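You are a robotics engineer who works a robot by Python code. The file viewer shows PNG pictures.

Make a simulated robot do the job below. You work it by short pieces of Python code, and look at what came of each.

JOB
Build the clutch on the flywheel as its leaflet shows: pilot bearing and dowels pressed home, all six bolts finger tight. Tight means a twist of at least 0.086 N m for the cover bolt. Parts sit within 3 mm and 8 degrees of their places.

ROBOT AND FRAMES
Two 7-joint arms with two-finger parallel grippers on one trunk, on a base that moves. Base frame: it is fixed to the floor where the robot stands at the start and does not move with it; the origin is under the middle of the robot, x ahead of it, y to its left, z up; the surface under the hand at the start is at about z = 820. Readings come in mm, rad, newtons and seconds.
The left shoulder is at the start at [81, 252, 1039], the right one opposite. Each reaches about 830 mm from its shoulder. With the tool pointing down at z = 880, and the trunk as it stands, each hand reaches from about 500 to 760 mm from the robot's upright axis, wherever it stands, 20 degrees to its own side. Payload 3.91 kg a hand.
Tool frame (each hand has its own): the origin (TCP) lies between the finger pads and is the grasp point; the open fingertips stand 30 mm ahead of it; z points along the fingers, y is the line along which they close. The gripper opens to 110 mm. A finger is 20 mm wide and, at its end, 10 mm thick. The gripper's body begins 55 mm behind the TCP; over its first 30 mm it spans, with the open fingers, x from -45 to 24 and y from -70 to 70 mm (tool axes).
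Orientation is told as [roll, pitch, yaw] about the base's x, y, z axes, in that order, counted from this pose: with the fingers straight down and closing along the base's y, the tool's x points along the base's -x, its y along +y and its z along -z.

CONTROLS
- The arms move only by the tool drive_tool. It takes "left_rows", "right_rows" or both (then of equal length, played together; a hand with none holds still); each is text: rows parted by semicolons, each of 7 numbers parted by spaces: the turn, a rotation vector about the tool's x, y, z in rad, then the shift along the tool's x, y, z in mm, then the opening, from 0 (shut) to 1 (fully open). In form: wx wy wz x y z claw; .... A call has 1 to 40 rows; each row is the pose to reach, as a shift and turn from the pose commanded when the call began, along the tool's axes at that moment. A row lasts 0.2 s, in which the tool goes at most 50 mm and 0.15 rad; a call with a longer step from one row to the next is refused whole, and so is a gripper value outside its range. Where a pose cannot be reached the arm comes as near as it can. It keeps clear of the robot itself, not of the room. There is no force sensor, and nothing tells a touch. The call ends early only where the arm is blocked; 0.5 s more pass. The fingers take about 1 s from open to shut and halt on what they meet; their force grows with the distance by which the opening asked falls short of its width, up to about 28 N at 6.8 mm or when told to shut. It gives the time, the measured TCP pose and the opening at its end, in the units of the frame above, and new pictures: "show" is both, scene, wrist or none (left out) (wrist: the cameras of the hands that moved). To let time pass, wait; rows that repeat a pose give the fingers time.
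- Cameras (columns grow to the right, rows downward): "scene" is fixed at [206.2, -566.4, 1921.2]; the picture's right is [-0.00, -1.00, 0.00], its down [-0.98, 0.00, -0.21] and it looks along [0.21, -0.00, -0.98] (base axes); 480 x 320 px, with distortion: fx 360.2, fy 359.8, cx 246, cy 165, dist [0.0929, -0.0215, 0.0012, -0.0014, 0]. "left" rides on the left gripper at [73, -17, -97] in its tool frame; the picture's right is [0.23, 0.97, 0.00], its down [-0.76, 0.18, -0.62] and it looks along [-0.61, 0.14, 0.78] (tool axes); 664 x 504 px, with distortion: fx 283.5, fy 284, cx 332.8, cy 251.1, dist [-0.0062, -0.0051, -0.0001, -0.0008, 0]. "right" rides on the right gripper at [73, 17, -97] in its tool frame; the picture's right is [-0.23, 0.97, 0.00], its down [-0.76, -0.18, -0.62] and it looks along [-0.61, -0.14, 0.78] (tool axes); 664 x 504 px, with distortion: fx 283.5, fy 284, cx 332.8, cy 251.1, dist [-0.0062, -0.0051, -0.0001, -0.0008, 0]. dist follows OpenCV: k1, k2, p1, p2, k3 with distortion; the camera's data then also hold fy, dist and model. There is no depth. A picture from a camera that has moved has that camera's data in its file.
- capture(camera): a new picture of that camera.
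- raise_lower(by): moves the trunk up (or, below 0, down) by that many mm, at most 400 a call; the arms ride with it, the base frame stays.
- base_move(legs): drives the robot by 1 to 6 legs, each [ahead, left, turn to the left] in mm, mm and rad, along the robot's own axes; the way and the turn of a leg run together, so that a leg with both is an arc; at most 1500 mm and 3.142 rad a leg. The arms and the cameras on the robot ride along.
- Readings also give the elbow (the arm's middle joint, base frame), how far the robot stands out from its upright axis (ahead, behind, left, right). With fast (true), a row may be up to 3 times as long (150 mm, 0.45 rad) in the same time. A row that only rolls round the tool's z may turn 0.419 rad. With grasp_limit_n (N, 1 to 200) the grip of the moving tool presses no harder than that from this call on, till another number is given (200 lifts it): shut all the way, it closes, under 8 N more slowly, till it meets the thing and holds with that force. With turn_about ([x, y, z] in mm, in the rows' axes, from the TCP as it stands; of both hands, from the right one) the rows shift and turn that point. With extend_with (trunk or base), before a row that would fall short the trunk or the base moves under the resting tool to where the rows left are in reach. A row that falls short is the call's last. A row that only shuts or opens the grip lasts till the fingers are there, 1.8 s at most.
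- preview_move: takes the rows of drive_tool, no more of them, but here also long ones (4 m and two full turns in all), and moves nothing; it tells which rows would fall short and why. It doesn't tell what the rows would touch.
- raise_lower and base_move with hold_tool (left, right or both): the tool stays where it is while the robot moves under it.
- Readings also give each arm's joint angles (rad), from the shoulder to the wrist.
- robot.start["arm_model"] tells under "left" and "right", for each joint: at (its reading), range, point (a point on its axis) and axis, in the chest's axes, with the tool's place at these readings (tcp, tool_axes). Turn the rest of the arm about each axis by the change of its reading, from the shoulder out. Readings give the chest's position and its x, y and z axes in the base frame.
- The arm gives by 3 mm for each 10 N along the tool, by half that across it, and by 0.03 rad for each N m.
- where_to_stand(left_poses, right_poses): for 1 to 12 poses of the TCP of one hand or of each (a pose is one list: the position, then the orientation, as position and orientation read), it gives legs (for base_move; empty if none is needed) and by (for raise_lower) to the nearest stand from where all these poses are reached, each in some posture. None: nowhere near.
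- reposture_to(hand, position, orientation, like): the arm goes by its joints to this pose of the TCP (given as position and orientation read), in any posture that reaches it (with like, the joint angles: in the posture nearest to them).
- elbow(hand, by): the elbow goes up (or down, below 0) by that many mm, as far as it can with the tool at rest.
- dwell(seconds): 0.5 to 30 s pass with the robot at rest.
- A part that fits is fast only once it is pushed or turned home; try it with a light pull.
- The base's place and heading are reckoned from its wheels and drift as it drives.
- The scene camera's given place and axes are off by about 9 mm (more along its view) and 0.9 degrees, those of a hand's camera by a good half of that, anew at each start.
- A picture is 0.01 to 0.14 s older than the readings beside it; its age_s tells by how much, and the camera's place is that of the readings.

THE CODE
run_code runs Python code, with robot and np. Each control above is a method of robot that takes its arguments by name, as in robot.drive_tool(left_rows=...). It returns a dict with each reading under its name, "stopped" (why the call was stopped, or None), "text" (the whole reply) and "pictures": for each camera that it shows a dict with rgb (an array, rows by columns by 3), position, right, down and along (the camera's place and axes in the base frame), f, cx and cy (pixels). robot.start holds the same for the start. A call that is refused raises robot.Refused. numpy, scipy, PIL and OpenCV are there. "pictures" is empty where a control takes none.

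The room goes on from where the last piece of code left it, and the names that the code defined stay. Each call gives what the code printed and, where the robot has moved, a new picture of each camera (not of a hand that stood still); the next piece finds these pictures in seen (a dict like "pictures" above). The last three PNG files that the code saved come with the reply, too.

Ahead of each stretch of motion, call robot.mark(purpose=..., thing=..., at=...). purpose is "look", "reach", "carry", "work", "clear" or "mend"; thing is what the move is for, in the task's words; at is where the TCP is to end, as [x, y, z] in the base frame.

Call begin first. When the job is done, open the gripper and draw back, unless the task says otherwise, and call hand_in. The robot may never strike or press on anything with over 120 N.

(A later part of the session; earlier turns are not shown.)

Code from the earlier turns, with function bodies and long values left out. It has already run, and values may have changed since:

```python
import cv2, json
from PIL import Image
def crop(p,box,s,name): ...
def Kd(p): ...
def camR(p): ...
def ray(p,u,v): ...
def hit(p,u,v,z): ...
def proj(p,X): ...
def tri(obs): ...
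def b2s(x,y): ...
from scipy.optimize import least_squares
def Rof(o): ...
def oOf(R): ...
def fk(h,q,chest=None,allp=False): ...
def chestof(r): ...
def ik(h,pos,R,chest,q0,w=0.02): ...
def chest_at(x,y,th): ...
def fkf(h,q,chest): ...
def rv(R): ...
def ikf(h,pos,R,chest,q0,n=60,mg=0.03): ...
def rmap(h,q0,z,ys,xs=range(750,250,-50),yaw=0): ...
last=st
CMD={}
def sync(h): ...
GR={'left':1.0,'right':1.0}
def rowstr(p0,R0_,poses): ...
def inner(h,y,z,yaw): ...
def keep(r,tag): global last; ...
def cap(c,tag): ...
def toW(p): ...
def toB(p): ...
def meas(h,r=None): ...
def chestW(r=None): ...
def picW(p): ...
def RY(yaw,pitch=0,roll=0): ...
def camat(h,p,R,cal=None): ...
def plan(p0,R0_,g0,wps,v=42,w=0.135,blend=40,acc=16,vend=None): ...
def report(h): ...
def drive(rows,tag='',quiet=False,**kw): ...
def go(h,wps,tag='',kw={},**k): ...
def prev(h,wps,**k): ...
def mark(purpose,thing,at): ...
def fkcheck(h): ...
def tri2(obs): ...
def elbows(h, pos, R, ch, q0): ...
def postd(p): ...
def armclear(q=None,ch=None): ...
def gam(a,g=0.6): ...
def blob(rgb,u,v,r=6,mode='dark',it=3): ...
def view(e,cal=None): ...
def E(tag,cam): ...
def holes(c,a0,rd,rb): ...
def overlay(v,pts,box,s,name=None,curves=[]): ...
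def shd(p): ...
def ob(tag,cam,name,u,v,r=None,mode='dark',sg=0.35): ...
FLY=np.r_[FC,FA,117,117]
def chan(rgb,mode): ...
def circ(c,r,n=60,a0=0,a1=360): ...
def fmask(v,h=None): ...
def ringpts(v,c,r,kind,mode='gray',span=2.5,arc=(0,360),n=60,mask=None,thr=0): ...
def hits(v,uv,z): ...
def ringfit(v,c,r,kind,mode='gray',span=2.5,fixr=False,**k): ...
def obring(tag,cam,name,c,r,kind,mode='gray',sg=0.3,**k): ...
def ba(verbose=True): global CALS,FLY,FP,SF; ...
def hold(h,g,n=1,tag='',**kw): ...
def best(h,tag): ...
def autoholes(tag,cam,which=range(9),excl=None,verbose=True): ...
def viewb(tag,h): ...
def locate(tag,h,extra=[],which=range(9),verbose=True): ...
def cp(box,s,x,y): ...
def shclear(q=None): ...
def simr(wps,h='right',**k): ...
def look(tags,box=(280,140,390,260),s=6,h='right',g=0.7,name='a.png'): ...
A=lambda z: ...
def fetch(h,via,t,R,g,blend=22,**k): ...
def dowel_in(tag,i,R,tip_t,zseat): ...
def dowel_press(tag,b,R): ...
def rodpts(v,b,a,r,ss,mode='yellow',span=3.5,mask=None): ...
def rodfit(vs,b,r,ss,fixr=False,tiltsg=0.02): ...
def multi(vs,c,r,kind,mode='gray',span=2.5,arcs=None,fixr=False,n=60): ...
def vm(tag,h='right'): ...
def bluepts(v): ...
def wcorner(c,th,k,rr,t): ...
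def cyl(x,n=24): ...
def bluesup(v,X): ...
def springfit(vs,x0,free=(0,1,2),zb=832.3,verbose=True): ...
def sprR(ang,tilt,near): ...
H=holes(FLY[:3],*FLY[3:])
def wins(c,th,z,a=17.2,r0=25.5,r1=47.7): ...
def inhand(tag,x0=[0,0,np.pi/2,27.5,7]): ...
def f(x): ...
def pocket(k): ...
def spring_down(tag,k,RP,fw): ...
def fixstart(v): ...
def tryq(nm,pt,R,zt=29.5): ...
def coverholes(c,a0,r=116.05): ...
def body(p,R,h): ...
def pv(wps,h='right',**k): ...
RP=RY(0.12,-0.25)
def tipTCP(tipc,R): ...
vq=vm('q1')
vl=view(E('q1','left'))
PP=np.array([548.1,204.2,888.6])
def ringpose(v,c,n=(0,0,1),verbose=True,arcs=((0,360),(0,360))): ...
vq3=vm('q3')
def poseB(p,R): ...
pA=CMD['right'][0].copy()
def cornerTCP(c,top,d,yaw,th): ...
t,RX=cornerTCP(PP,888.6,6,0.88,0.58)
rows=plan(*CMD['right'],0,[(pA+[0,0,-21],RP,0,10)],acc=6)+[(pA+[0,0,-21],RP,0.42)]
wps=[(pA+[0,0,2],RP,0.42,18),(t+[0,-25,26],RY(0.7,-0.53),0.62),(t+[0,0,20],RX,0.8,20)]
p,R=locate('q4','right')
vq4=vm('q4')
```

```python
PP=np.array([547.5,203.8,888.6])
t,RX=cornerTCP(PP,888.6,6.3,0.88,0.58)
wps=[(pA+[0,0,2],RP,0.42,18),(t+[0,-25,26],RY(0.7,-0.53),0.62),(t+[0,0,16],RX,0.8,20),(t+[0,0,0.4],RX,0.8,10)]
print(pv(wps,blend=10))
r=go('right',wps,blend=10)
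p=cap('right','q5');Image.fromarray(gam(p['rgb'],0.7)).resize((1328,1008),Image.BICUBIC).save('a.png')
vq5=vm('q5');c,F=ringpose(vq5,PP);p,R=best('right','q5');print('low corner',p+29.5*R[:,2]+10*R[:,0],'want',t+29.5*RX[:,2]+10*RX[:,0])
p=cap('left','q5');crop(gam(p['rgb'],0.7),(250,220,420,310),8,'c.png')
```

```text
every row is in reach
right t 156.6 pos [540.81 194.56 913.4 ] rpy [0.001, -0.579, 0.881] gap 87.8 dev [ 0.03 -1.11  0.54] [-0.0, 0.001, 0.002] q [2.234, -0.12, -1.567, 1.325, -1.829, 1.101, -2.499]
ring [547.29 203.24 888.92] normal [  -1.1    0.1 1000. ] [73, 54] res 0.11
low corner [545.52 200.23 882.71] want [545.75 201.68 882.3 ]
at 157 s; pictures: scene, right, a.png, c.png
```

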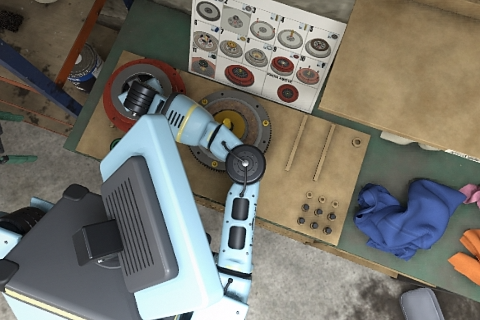

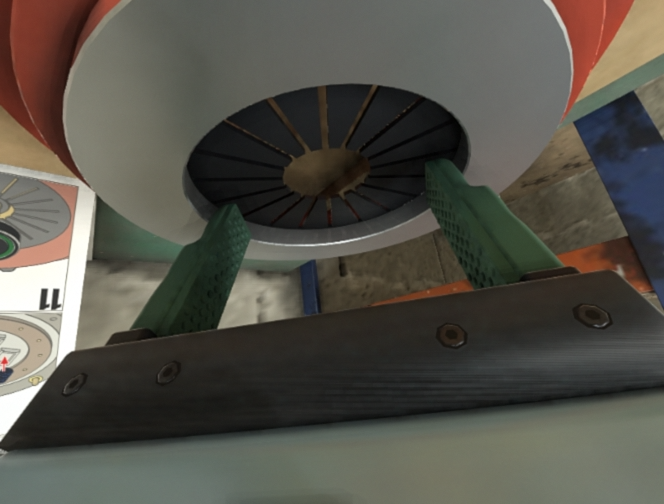

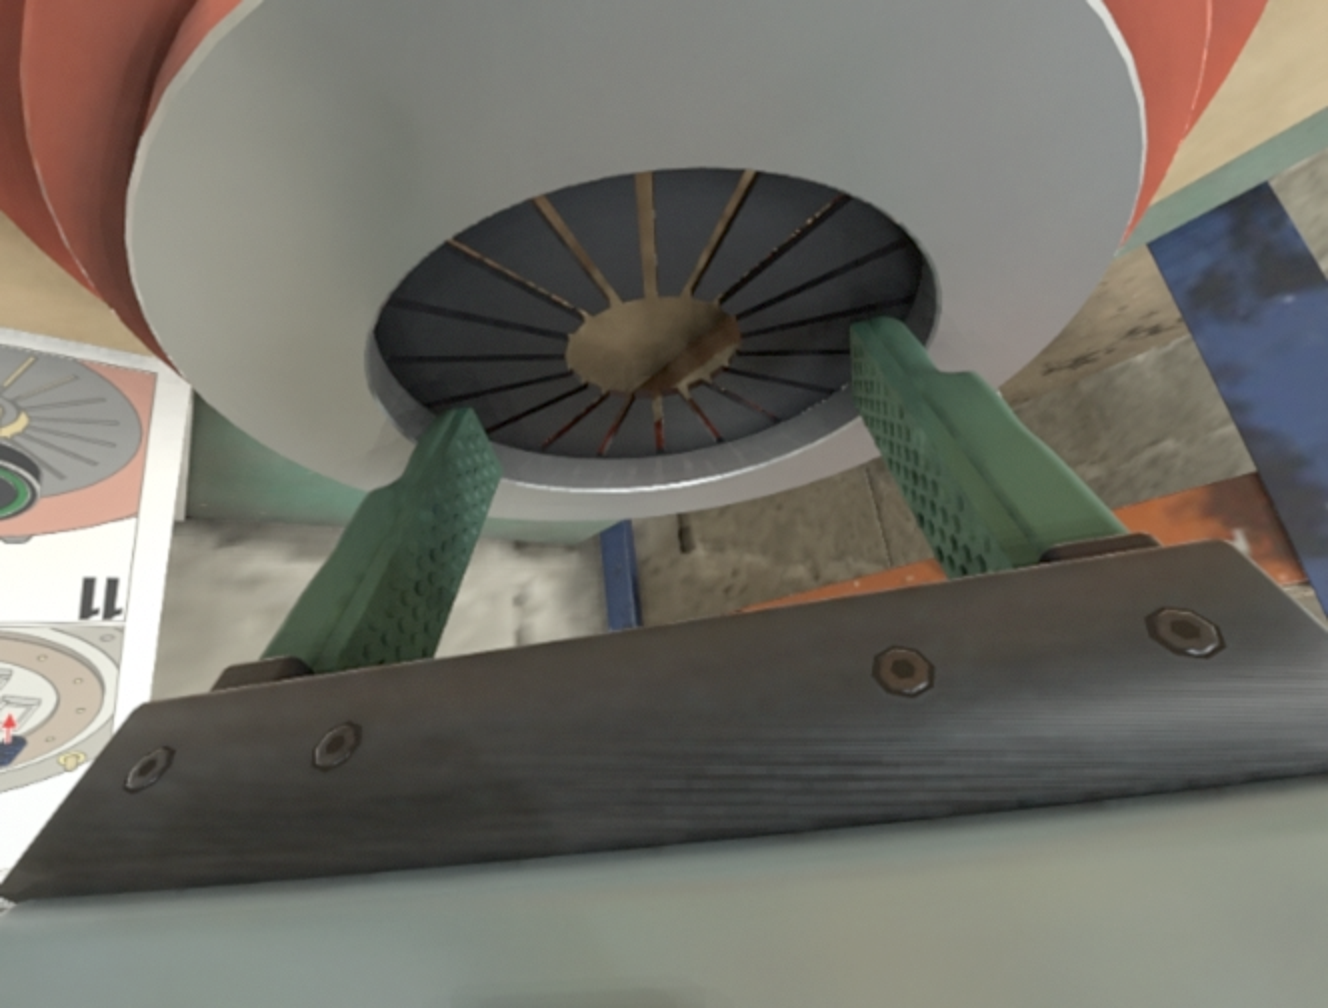

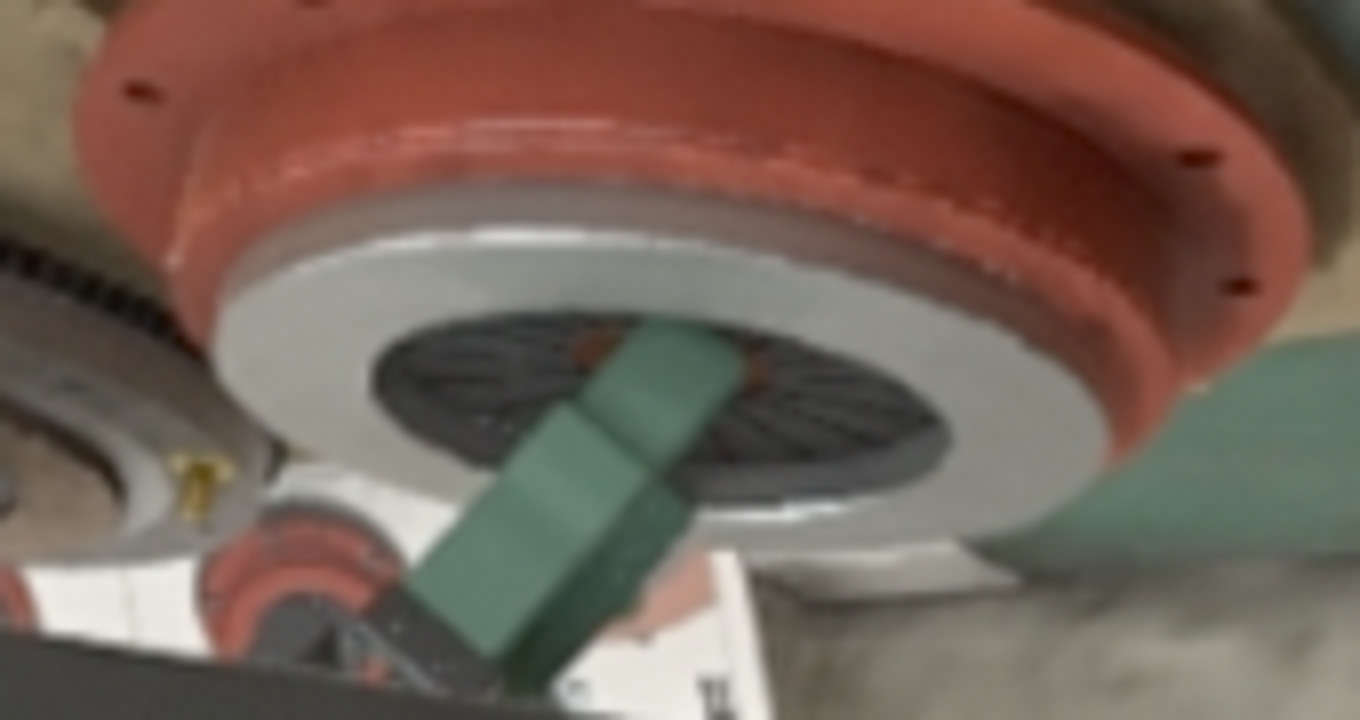

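```python
r=hold('right',1.0)
p=cap('right','q6');Image.fromarray(gam(p['rgb'],0.7)).resize((1328,1008),Image.BICUBIC).save('a.png')
vq6=vm('q6');c,F=ringpose(vq6,PP);p,R=best('right','q6');print('low corner',p+29.5*R[:,2]+10*R[:,0])
PT=R.T@(c-p);print(PT)
```

```text
right t 161.8 pos [540.48 194.86 913.5 ] rpy [0.003, -0.579, 0.881] gap 98.9 dev [-0.3  -0.81  0.64] [0.001, 0.003, 0.003] q [2.234, -0.12, -1.567, 1.325, -1.829, 1.101, -2.499]
ring [547.33 203.2  888.96] normal [  -0.3    0.1 1000. ] [72, 57] res 0.15
low corner [545.15 200.54 882.8 ]
[ 3.75  0.02 26.23]
at 162 s; pictures: scene, right, a.png
```

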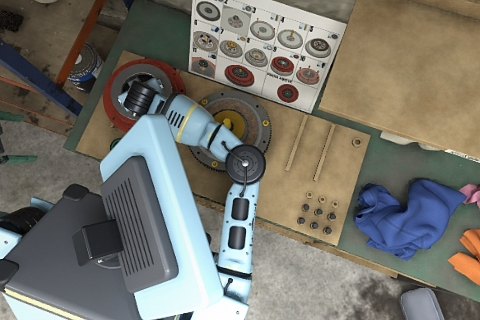

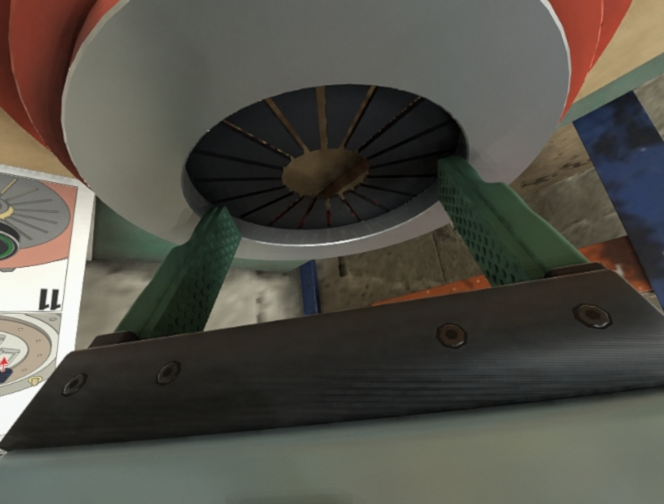

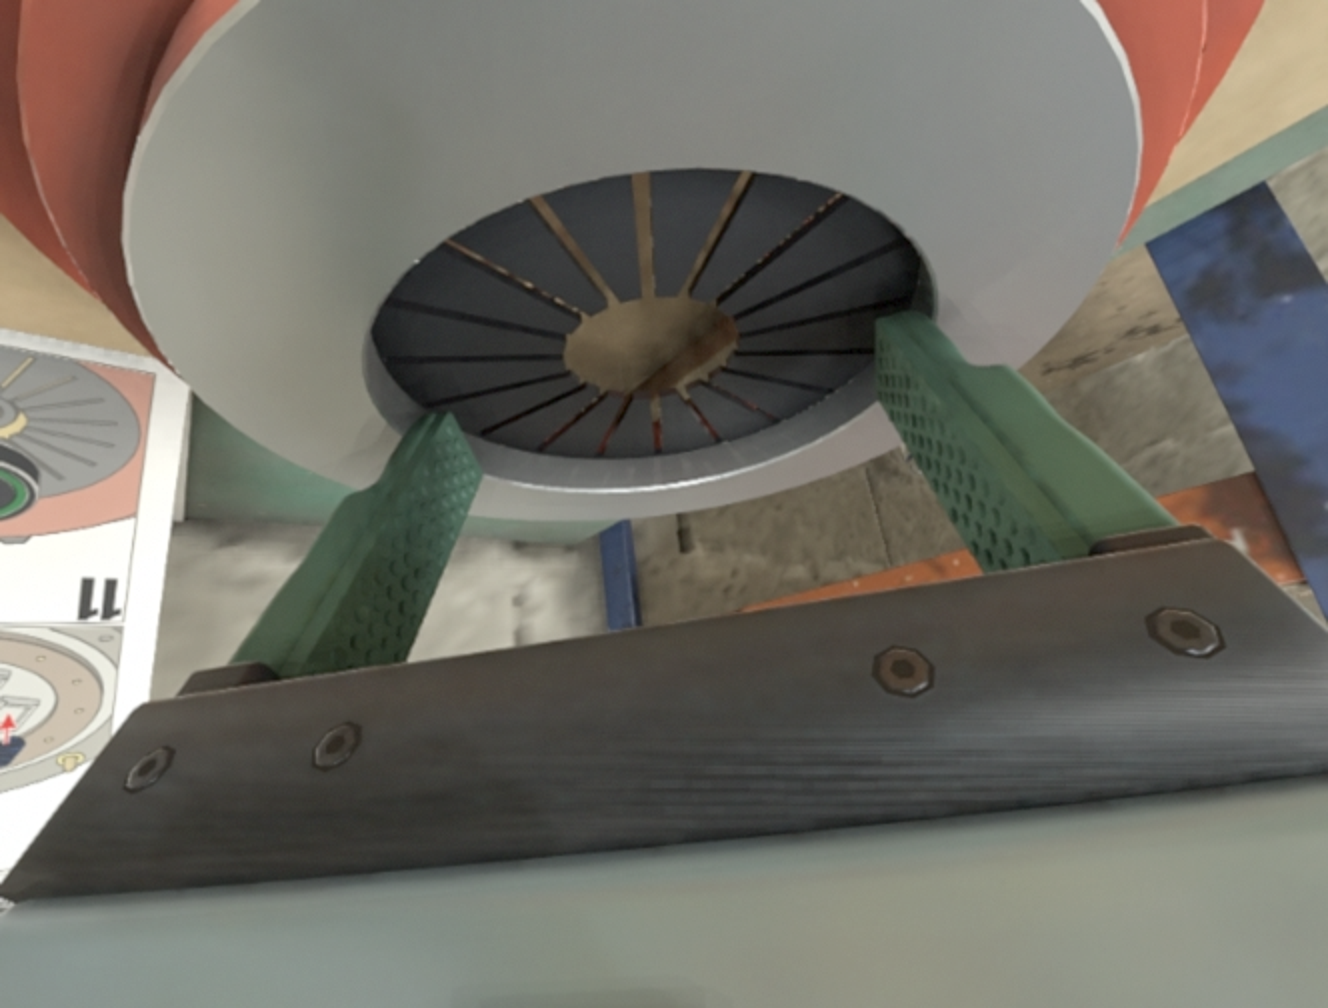

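```python
mark('carry','pressure plate',(530,-89,918))
p0=CMD['right'][0].copy()
r=go('right',[(p0+[0,0,14],RX,1,8)],acc=6)
p=cap('right','q7');Image.fromarray(gam(p['rgb'],0.7)).resize((1328,1008),Image.BICUBIC).save('a.png')
vq7=vm('q7');p,R=best('right','q7');c,F=ringpose(vq7,p+R@PT);print('low corner',p+29.5*R[:,2]+10*R[:,0])
print(PT,R.T@(c-p))
p=cap('left','q7');crop(gam(p['rgb'],0.7),(250,220,420,310),8,'c.png')
```

```text
right t 163.6 pos [541.25 195.37 922.4 ] rpy [0.002, -0.572, 0.88] gap 98.9 dev [ 0.47 -0.3  -4.46] [-0.005, 0.006, 0.001] q [2.251, -0.126, -1.553, 1.314, -1.806, 1.122, -2.51]
ring [548.06 203.45 898.6 ] normal [   0.8    3.6 1000. ] [72, 57] res 0.15
low corner [545.87 200.69 892.43]
[ 3.75  0.02 26.23] [ 3.7   0.07 26.22]
at 166 s; pictures: scene, right, a.png, c.png
```

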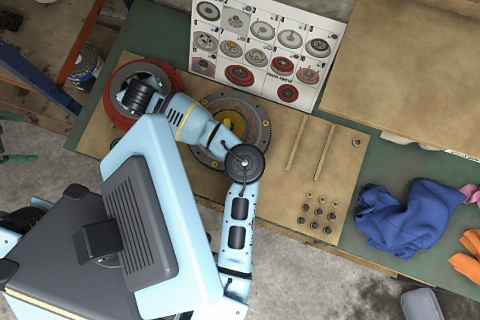

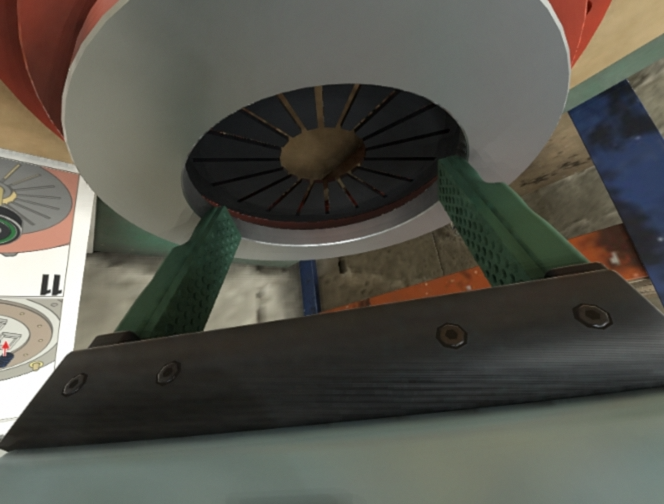

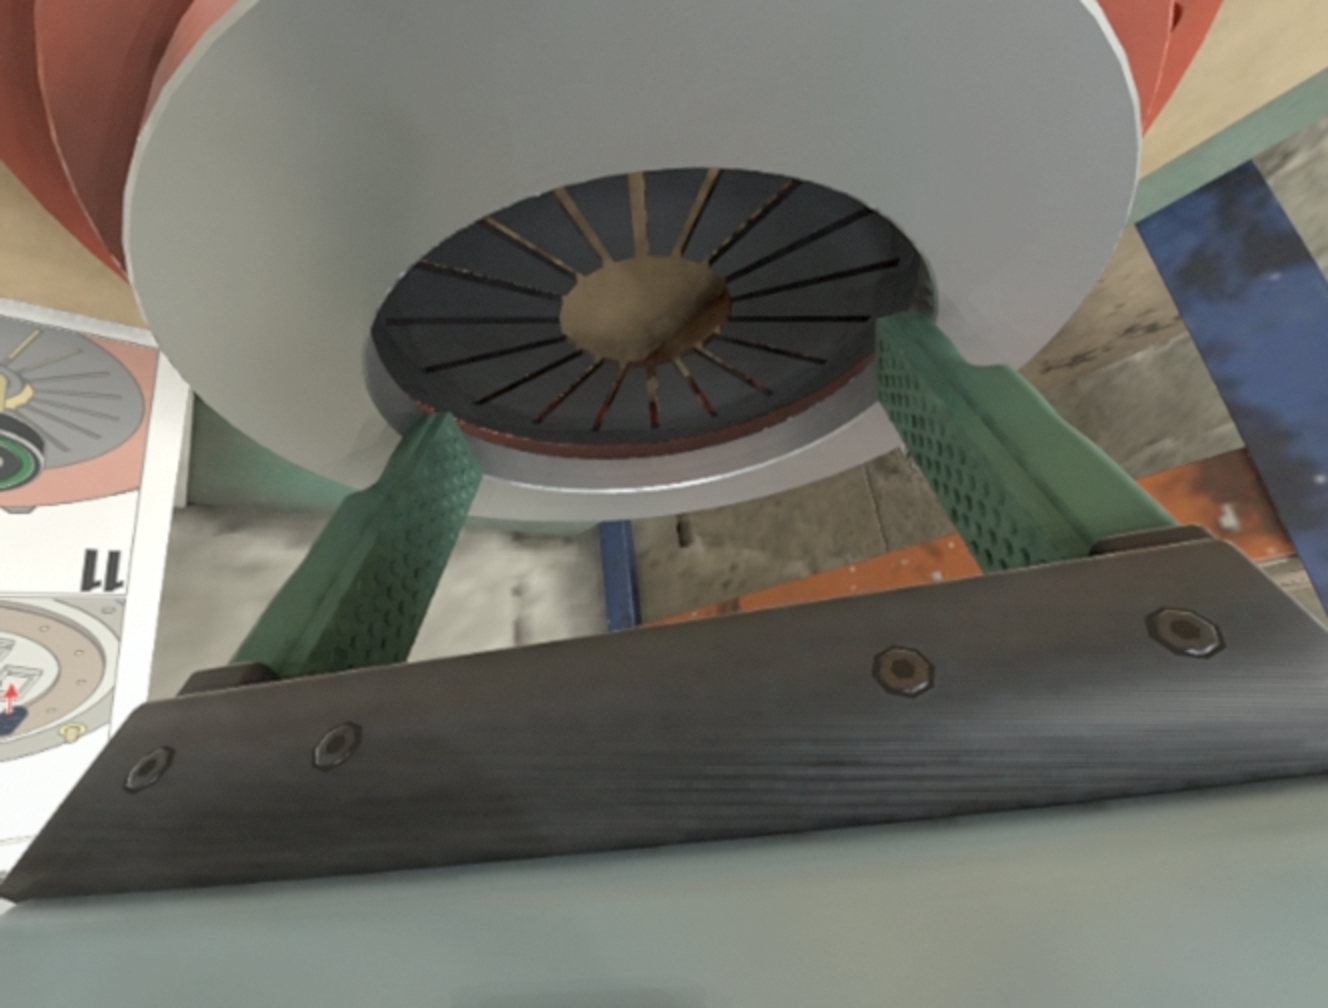

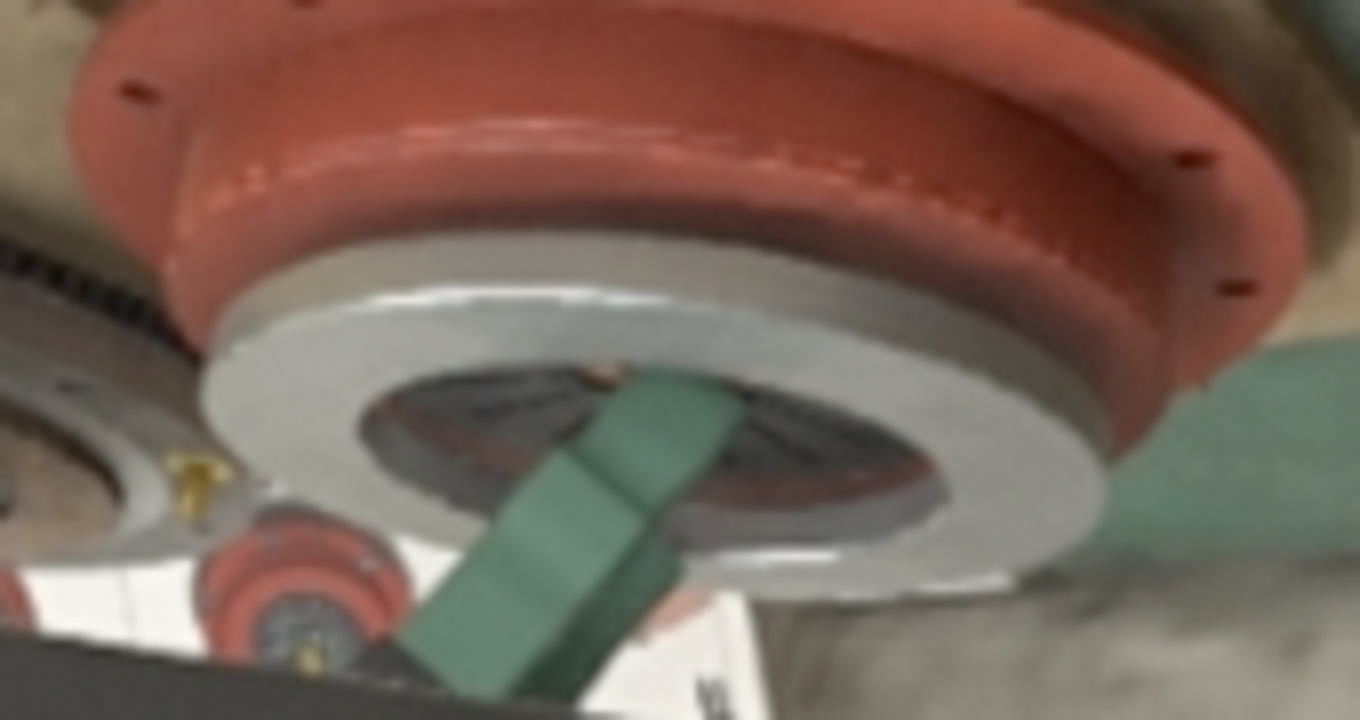

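```python
p0=CMD['right'][0].copy()
for yaw in(0.88,0.4,0,-0.35):
    R2=RY(yaw,-0.58);t2=np.array([536.2,-80.9,965+4.4])-R2@PT;t3=t2.copy();t3[2]-=965-884
    wps=[(p0+[0,-4,64],RX,1,18),(t2,R2,1,28),(t3,R2,1,18)]
    print(yaw,t2);simr(wps,blend=20,acc=7,v=28,w=0.11)
```

```text
0.88 [529.06 -89.57 993.39]
rows 20 clear 141 ikerr 0.1 q [ 2.17  0.73 -1.49  2.02 -1.77  1.12 -2.68] q7 -2.71..-2.51 every row is in reach
0.4 [525.86 -85.3  993.39]
rows 20 clear 157 ikerr 0.1 q [ 2.27  0.63 -1.6   2.09 -1.99  1.29 -2.  ] q7 -2.54..-2.00 every row is in reach
0 [524.96 -80.92 993.39]
rows 20 clear 160 ikerr 0.1 q [ 2.34  0.49 -1.67  2.05 -2.01  1.49 -1.54] q7 -2.54..-1.54 every row is in reach
-0.35 [525.64 -77.07 993.39]
rows 21 clear 162 ikerr 0.1 q [ 2.38  0.36 -1.71  1.95 -1.94  1.64 -1.21] q7 -2.54..-1.21 every row is in reach
at 169 s; pictures: scene
```

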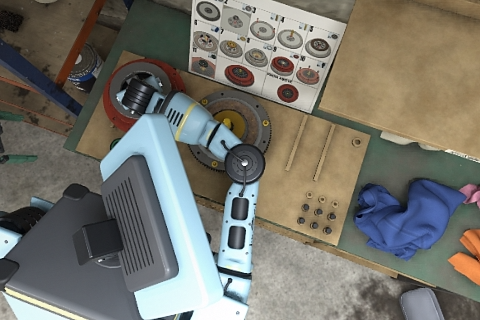

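```python
R2=RY(-0.35,-0.58);SAG=4.4
def ringcmd(c,R): return np.array(c,float)+[0,0,SAG]-R@PT
Ra=RY(0.8,-0.58);Rb=RY(0.25,-0.58)
wps=[(ringcmd((547,190,925),Ra),Ra,1,20),(ringcmd((542,70,966),Rb),Rb,1,28),(ringcmd((536.2,-80.7,966),R2),R2,1,28),(ringcmd((536.2,-80.7,899),R2),R2,1,18)]
k=dict(blend=22,acc=7,v=28,w=0.11)
rows=plan(*CMD['right'],1,wps,**k)
ok=True
for p,R,g in rows:
    c=p+R@PT-[0,0,SAG];d=np.hypot(c[0]-536,c[1]+81)
    if 40<d<115 and c[2]-10<950: ok=False
print(ok,len(rows),pv(wps,**k))
if ok:
    r=drive({'right':rows})
    p=cap('right','q8');Image.fromarray(gam(p['rgb'],0.7)).resize((1328,1008),Image.BICUBIC).save('a.png')
    p,R=locate('q8','right');vq8=vm('q8');c,F=ringpose(vq8,p+R@PT);print('low corner',p+29.5*R[:,2]+10*R[:,0]);print(PT,R.T@(c-p))
    overlay(vq8,[c],(0,0,664,330),2,'b.png',curves=[c+circ((0,0,0),60,90)@F.T,c+circ((0,0,0),91,120)@F.T,circ((536.4,-80.2,887),52,90),circ((536.4,-80.2,894),16.5,30),circ((536,-80.8,941.4),8,20)])
    p=cap('left','q8');crop(gam(p['rgb'],0.7),(160,230,300,310),8,'c.png')
```

```text
True 18 every row is in reach
right t 174.9 pos [526.95 -76.47 923.2 ] rpy [0.004, -0.575, -0.348] gap 98.9 dev [ 1.31  0.4  -4.19] [0.005, 0.004, 0.004] q [2.389, 0.368, -1.684, 1.95, -1.923, 1.656, -1.232]
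no features
ring [536.53 -82.12 898.77] normal [   1.2   -0.2 1000. ] [63, 54] res 0.25
low corner [533.27 -80.95 892.75]
[ 3.75  0.02 26.23] [ 3.82  0.02 26.33]
at 177 s; pictures: scene, right, a.png, b.png, c.png
```

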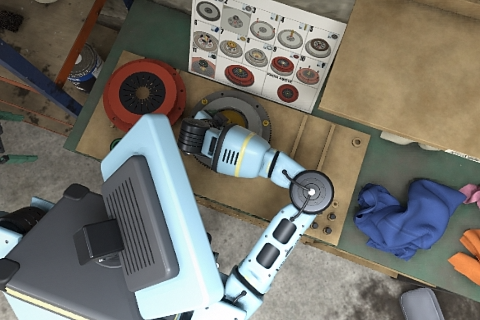

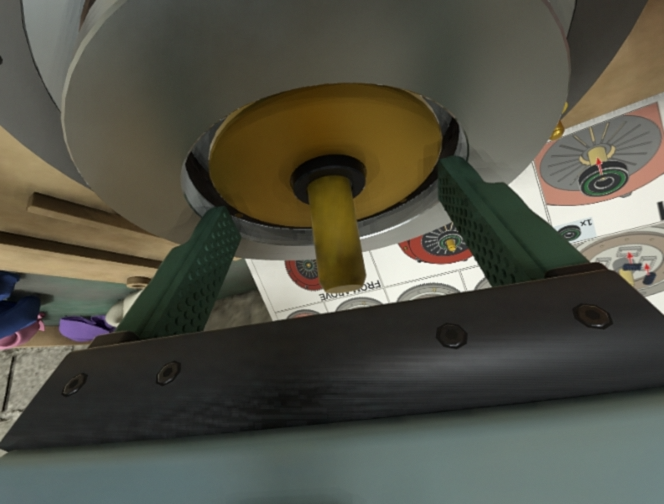

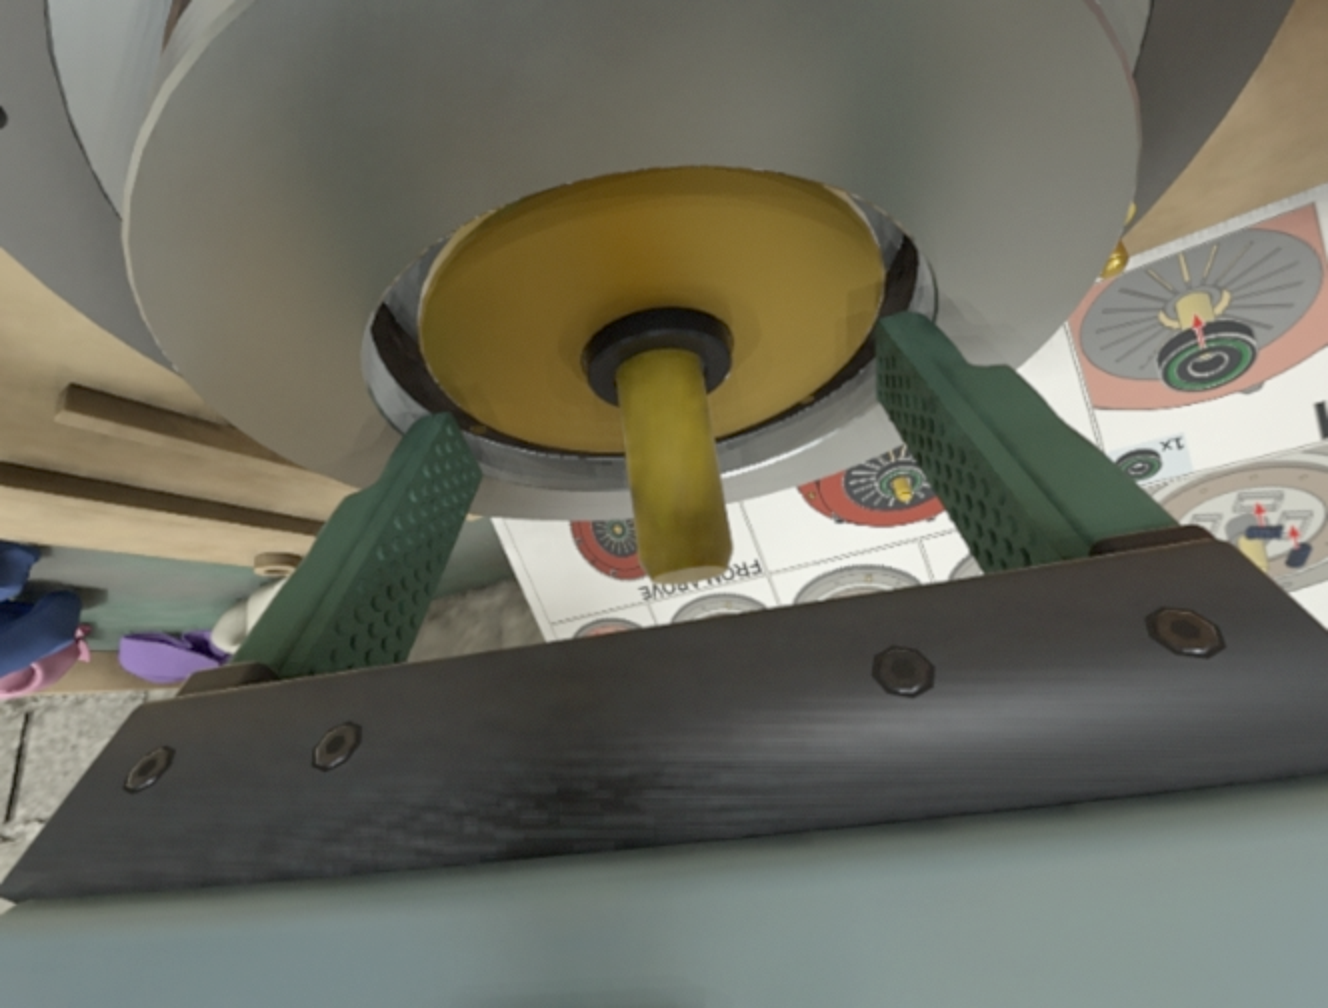

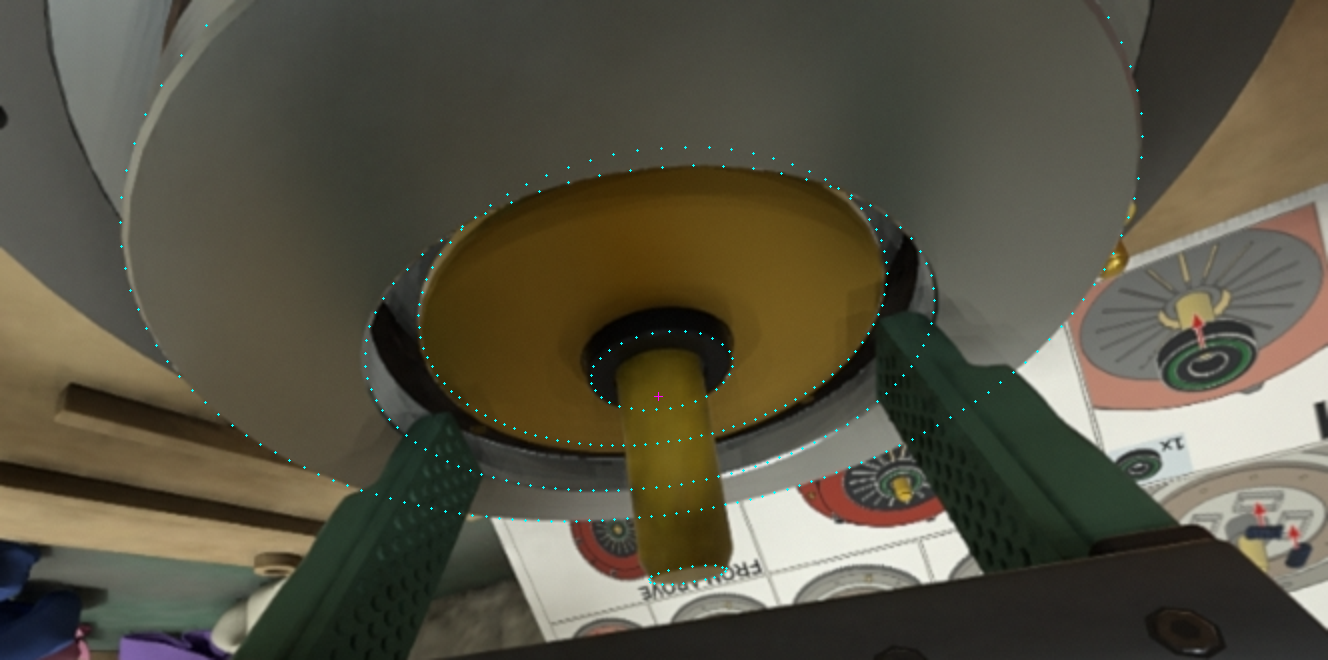

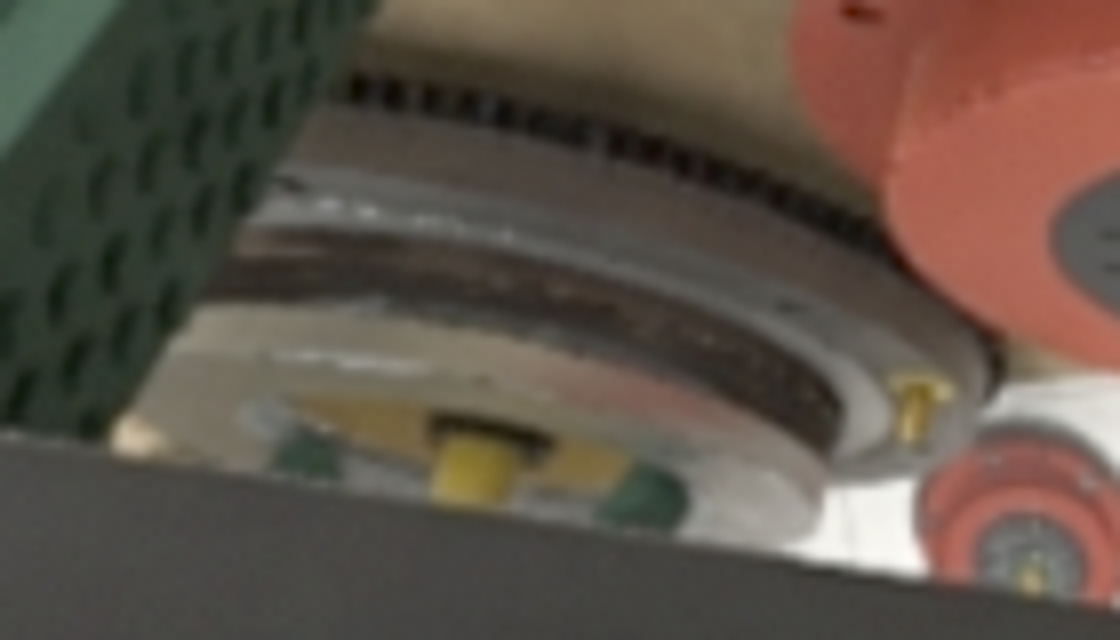

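```python
C=FLY[:3]
# radii of the flywheel's face rings from a well-located earlier view
vr=vm('r2');
for r_,kind in((103,'down'),(128,'up')):
    try: print('r2',ringfit(vr,C,r_,kind,'gray',span=2.5,mask=vr['mask'],n=120,arc=(40,260)))
    except Exception as e: print(e)
def locate2(tag,h,rings,pts=[],verbose=True):
    """hand pose from known level rings: (centre,r,kind,mode,arc,span)"""
    e=E(tag,h);view(e);dx=e.get('dx',np.zeros(6))
    cam=lambda dx:camat(h,e['pose'][0]+dx[:3],cv2.Rodrigues(dx[3:])[0]@e['pose'][1])
    for it in range(3):
        v=cam(dx);v['rgb']=e['p']['rgb'];m=fmask(v,h)
        U=[ringpts(v,c,r,kind,mode,sp if it==0 else min(sp,1.5),arc=arc,n=40,mask=m,thr=2) for c,r,kind,mode,arc,sp in rings]
        def f(dx):
            v=cam(dx);o=[dx/[.7,.7,.7,.0015,.0015,.0015]]
            for u,g in zip(U,rings):
                if len(u): o.append((np.hypot(*(hits(v,u,g[0][2])[:,:2]-np.array(g[0][:2])).T)-g[1])/0.5)
            for X,uv in pts: o.append((proj(v,X)[0]-uv)/0.3)
            return np.concatenate(o)
        s=least_squares(f,dx,x_scale=[1,1,1,.002,.002,.002],loss='soft_l1');dx=s.x
    e['dx']=dx;p,R=best(h,tag)
    if verbose: print('locate2',tag,[len(u) for u in U],'-cmd',p-CMD[h][0],'dx',dx[:3],dx[3:]*1000,'res %.2f'%(np.median(np.abs(s.fun[6:]))*.5))
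    return p,R
for a in range(0,360,15):
    print(a,proj(vq8,circ(C,128,1,a,a+1))[0].round(0),proj(vq8,circ(C,103,1,a,a+1))[0].round(0),end=' | ')
```

```text
r2 (array([535.83, -80.87, 866.06]), np.float64(103.1383714013457), 64, 0.041734259328329415)
r2 (array([535.93, -80.92, 866.06]), np.float64(127.82853919539443), 56, 0.06126589773946023)
0 [401. 219.] [391. 209.] | 15 [438. 204.] [423. 196.] | 30 [478. 183.] [456. 177.] | 45 [521. 154.] [489. 151.] | 60 [568. 112.] [522. 117.] | 75 [618.  51.] [552.  70.] | 90 [664. -38.] [573.   7.] | 105 [ 678. -150.] [575. -74.] | 120 [ 550. -133.] [ 536. -164.] | 135 [145. 955.] [ 439. -239.] | 150 [ 541. 3276.] [ 294. -263.] | 165 [ 803. 1347.] [ 149. -219.] | 180 [ 96. -29.] [  55. -126.] | 195 [-97. -78.] [ 26. -24.] | 210 [-70.  34.] [39. 61.] | 225 [ -4. 117.] [ 73. 121.] | 240 [ 62. 169.] [113. 163.] | 255 [119. 201.] [153. 191.] | 270 [169. 221.] [192. 208.] | 285 [214. 232.] [228. 219.] | 300 [254. 237.] [263. 225.] | 315 [292. 238.] [296. 226.] | 330 [329. 235.] [328. 224.] | 345 [364. 229.] [360. 219.] |
at 177 s; pictures: none, as the robot has not moved
```

```python
rings=[(C,127.85,'up','gray',(200,240),2.5),(C,127.85,'up','gray',(66,88),2.5),(C,103.1,'down','gray',(188,222),2.5),(C,103.1,'down','gray',(82,92),2.5)]
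p,R=locate2('q8','right',rings);vq8=vm('q8');c,F=ringpose(vq8,p+R@PT);print('low corner',p+29.5*R[:,2]+10*R[:,0])
for z in(886,887,888): print(z,ringfit(vq8,(536.4,-80.2,z),52,'down','yellow',span=3,mask=vq8['mask'],n=80,arc=(-120,90)))
overlay(vq8,[c],(170,70,490,310),4,'b.png',curves=[circ((536.4,-80.2,887),52,90),circ((536.4,-80.2,894),16.5,30),circ((536,-80.8,941.4),8,20),circ((536,-80.8,894),9.9,20)])
overlay(vq8,[c]+list(H),(0,0,664,330),2,'a.png',curves=[circ(C,127.85,180),circ(C,103.1,180)])
```

```text
locate2 q8 [12, 32, 26, 34] -cmd [ 0.85 -1.55 -4.79] dx [ 0.44 -0.   -0.35] [ 2.46 -0.98  0.  ] res 0.07
ring [537.   -82.07 898.43] normal [   0.2   -2.6 1000. ] [63, 54] res 0.25
low corner [533.74 -80.88 892.41]
886 (array([539.25, -82.49, 886.  ]), np.float64(53.335569103504554), 75, 0.12168416630510848)
887 (array([538.82, -82.38, 887.  ]), np.float64(52.57731474429684), 76, 0.20614773689412047)
888 (array([538.17, -81.98, 888.  ]), np.float64(51.60270107929956), 77, 0.2675401648781417)
at 177 s; pictures: b.png, a.png
```

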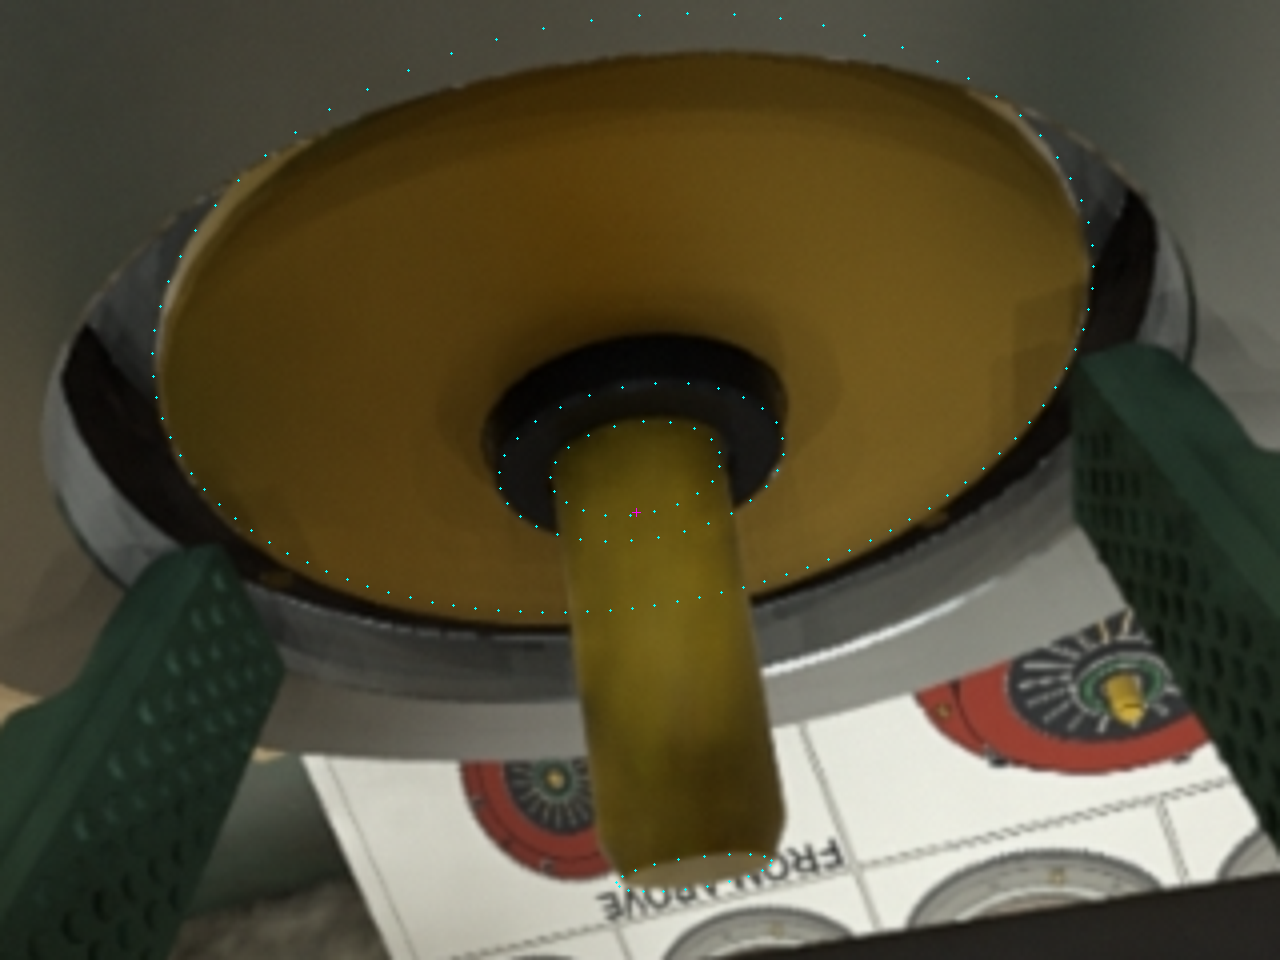

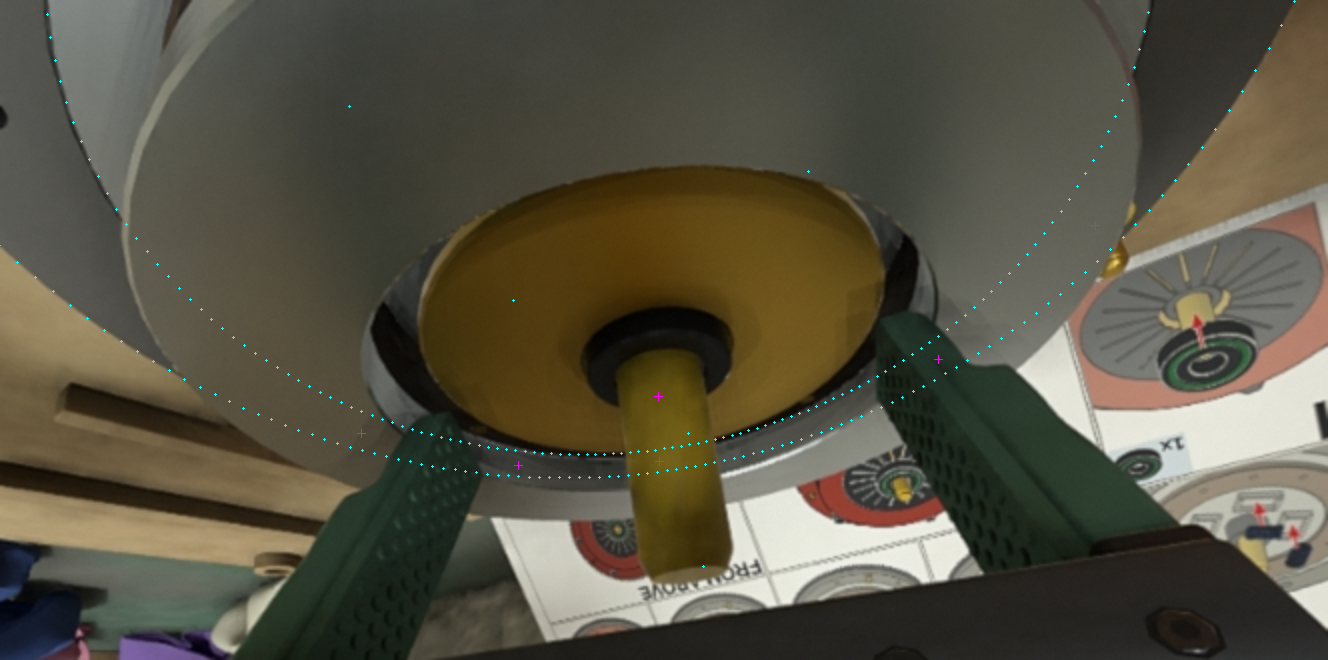

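```python
def frameN(x):
    N=np.array([x[3],x[4],1.]);N/=np.linalg.norm(N);a=np.cross([0,1,0],N);a/=np.linalg.norm(a);return np.c_[a,np.cross(N,a),N]
def locv(v,x):
    F=frameN(x);q=dict(v);q['position']=F.T@(v['position']-x[:3])
    for k in('right','down','along'): q[k]=F.T@v[k]
    return q
def ring3d(items,c,r,sp=3,fixxy=0.0,n=60):
    """items: (view,kind,mode,arc); tilted ring from many views"""
    x=np.r_[c,0,0]
    for it in range(4):
        U=[ringpts(locv(v,x),(0,0,0),r,kind,mode,sp if it<2 else 1.5,arc=a,n=n,mask=v.get('mask'),thr=2) for v,kind,mode,a in items]
        def f(x): return np.concatenate([np.hypot(*hits(locv(i[0],x),u,0)[:,:2].T)-r for i,u in zip(items,U) if len(u)]+[(x[:2]-c[:2])*fixxy])
        s=least_squares(f,x,loss='cauchy',f_scale=0.3,x_scale=[1,1,1,.01,.01]);x=s.x
    print('ring3d',x[:3],'tilt',x[3:]*1000,[len(u) for u in U],'res %.2f'%np.median(np.abs(s.fun)));return x
vs1=view(E('q1','scene'))
xr=ring3d([(vq8,'down','yellow',(-100,60)),(vq,'down','yellow',(-20,40)),(vq3,'down','yellow',(10,40)),(vl,'down','yellow',(-100,20))],np.array([536.6,-80.4,887.5]),52.2,fixxy=0.5)
Fr=frameN(xr);cu=[xr[:3]+circ((0,0,0),52.2,120)@Fr.T]
overlay(vq8,[],(170,70,490,310),4,'b.png',curves=cu)
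a=overlay(vq,[],(0,80,120,260),6,None,curves=cu);b=overlay(vq3,[],(0,110,120,290),6,None,curves=cu);Image.fromarray(gam(np.hstack([a,b]),.7)).save('a.png')
Image.fromarray(gam(overlay(vl,[],(180,255,270,300),14,None,curves=cu),.7)).save('c.png')
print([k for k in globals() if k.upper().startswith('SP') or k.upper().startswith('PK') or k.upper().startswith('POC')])
```

```text
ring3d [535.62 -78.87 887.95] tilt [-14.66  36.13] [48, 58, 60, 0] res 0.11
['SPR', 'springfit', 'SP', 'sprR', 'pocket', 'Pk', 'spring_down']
at 177 s; pictures: b.png, a.png, c.png
```

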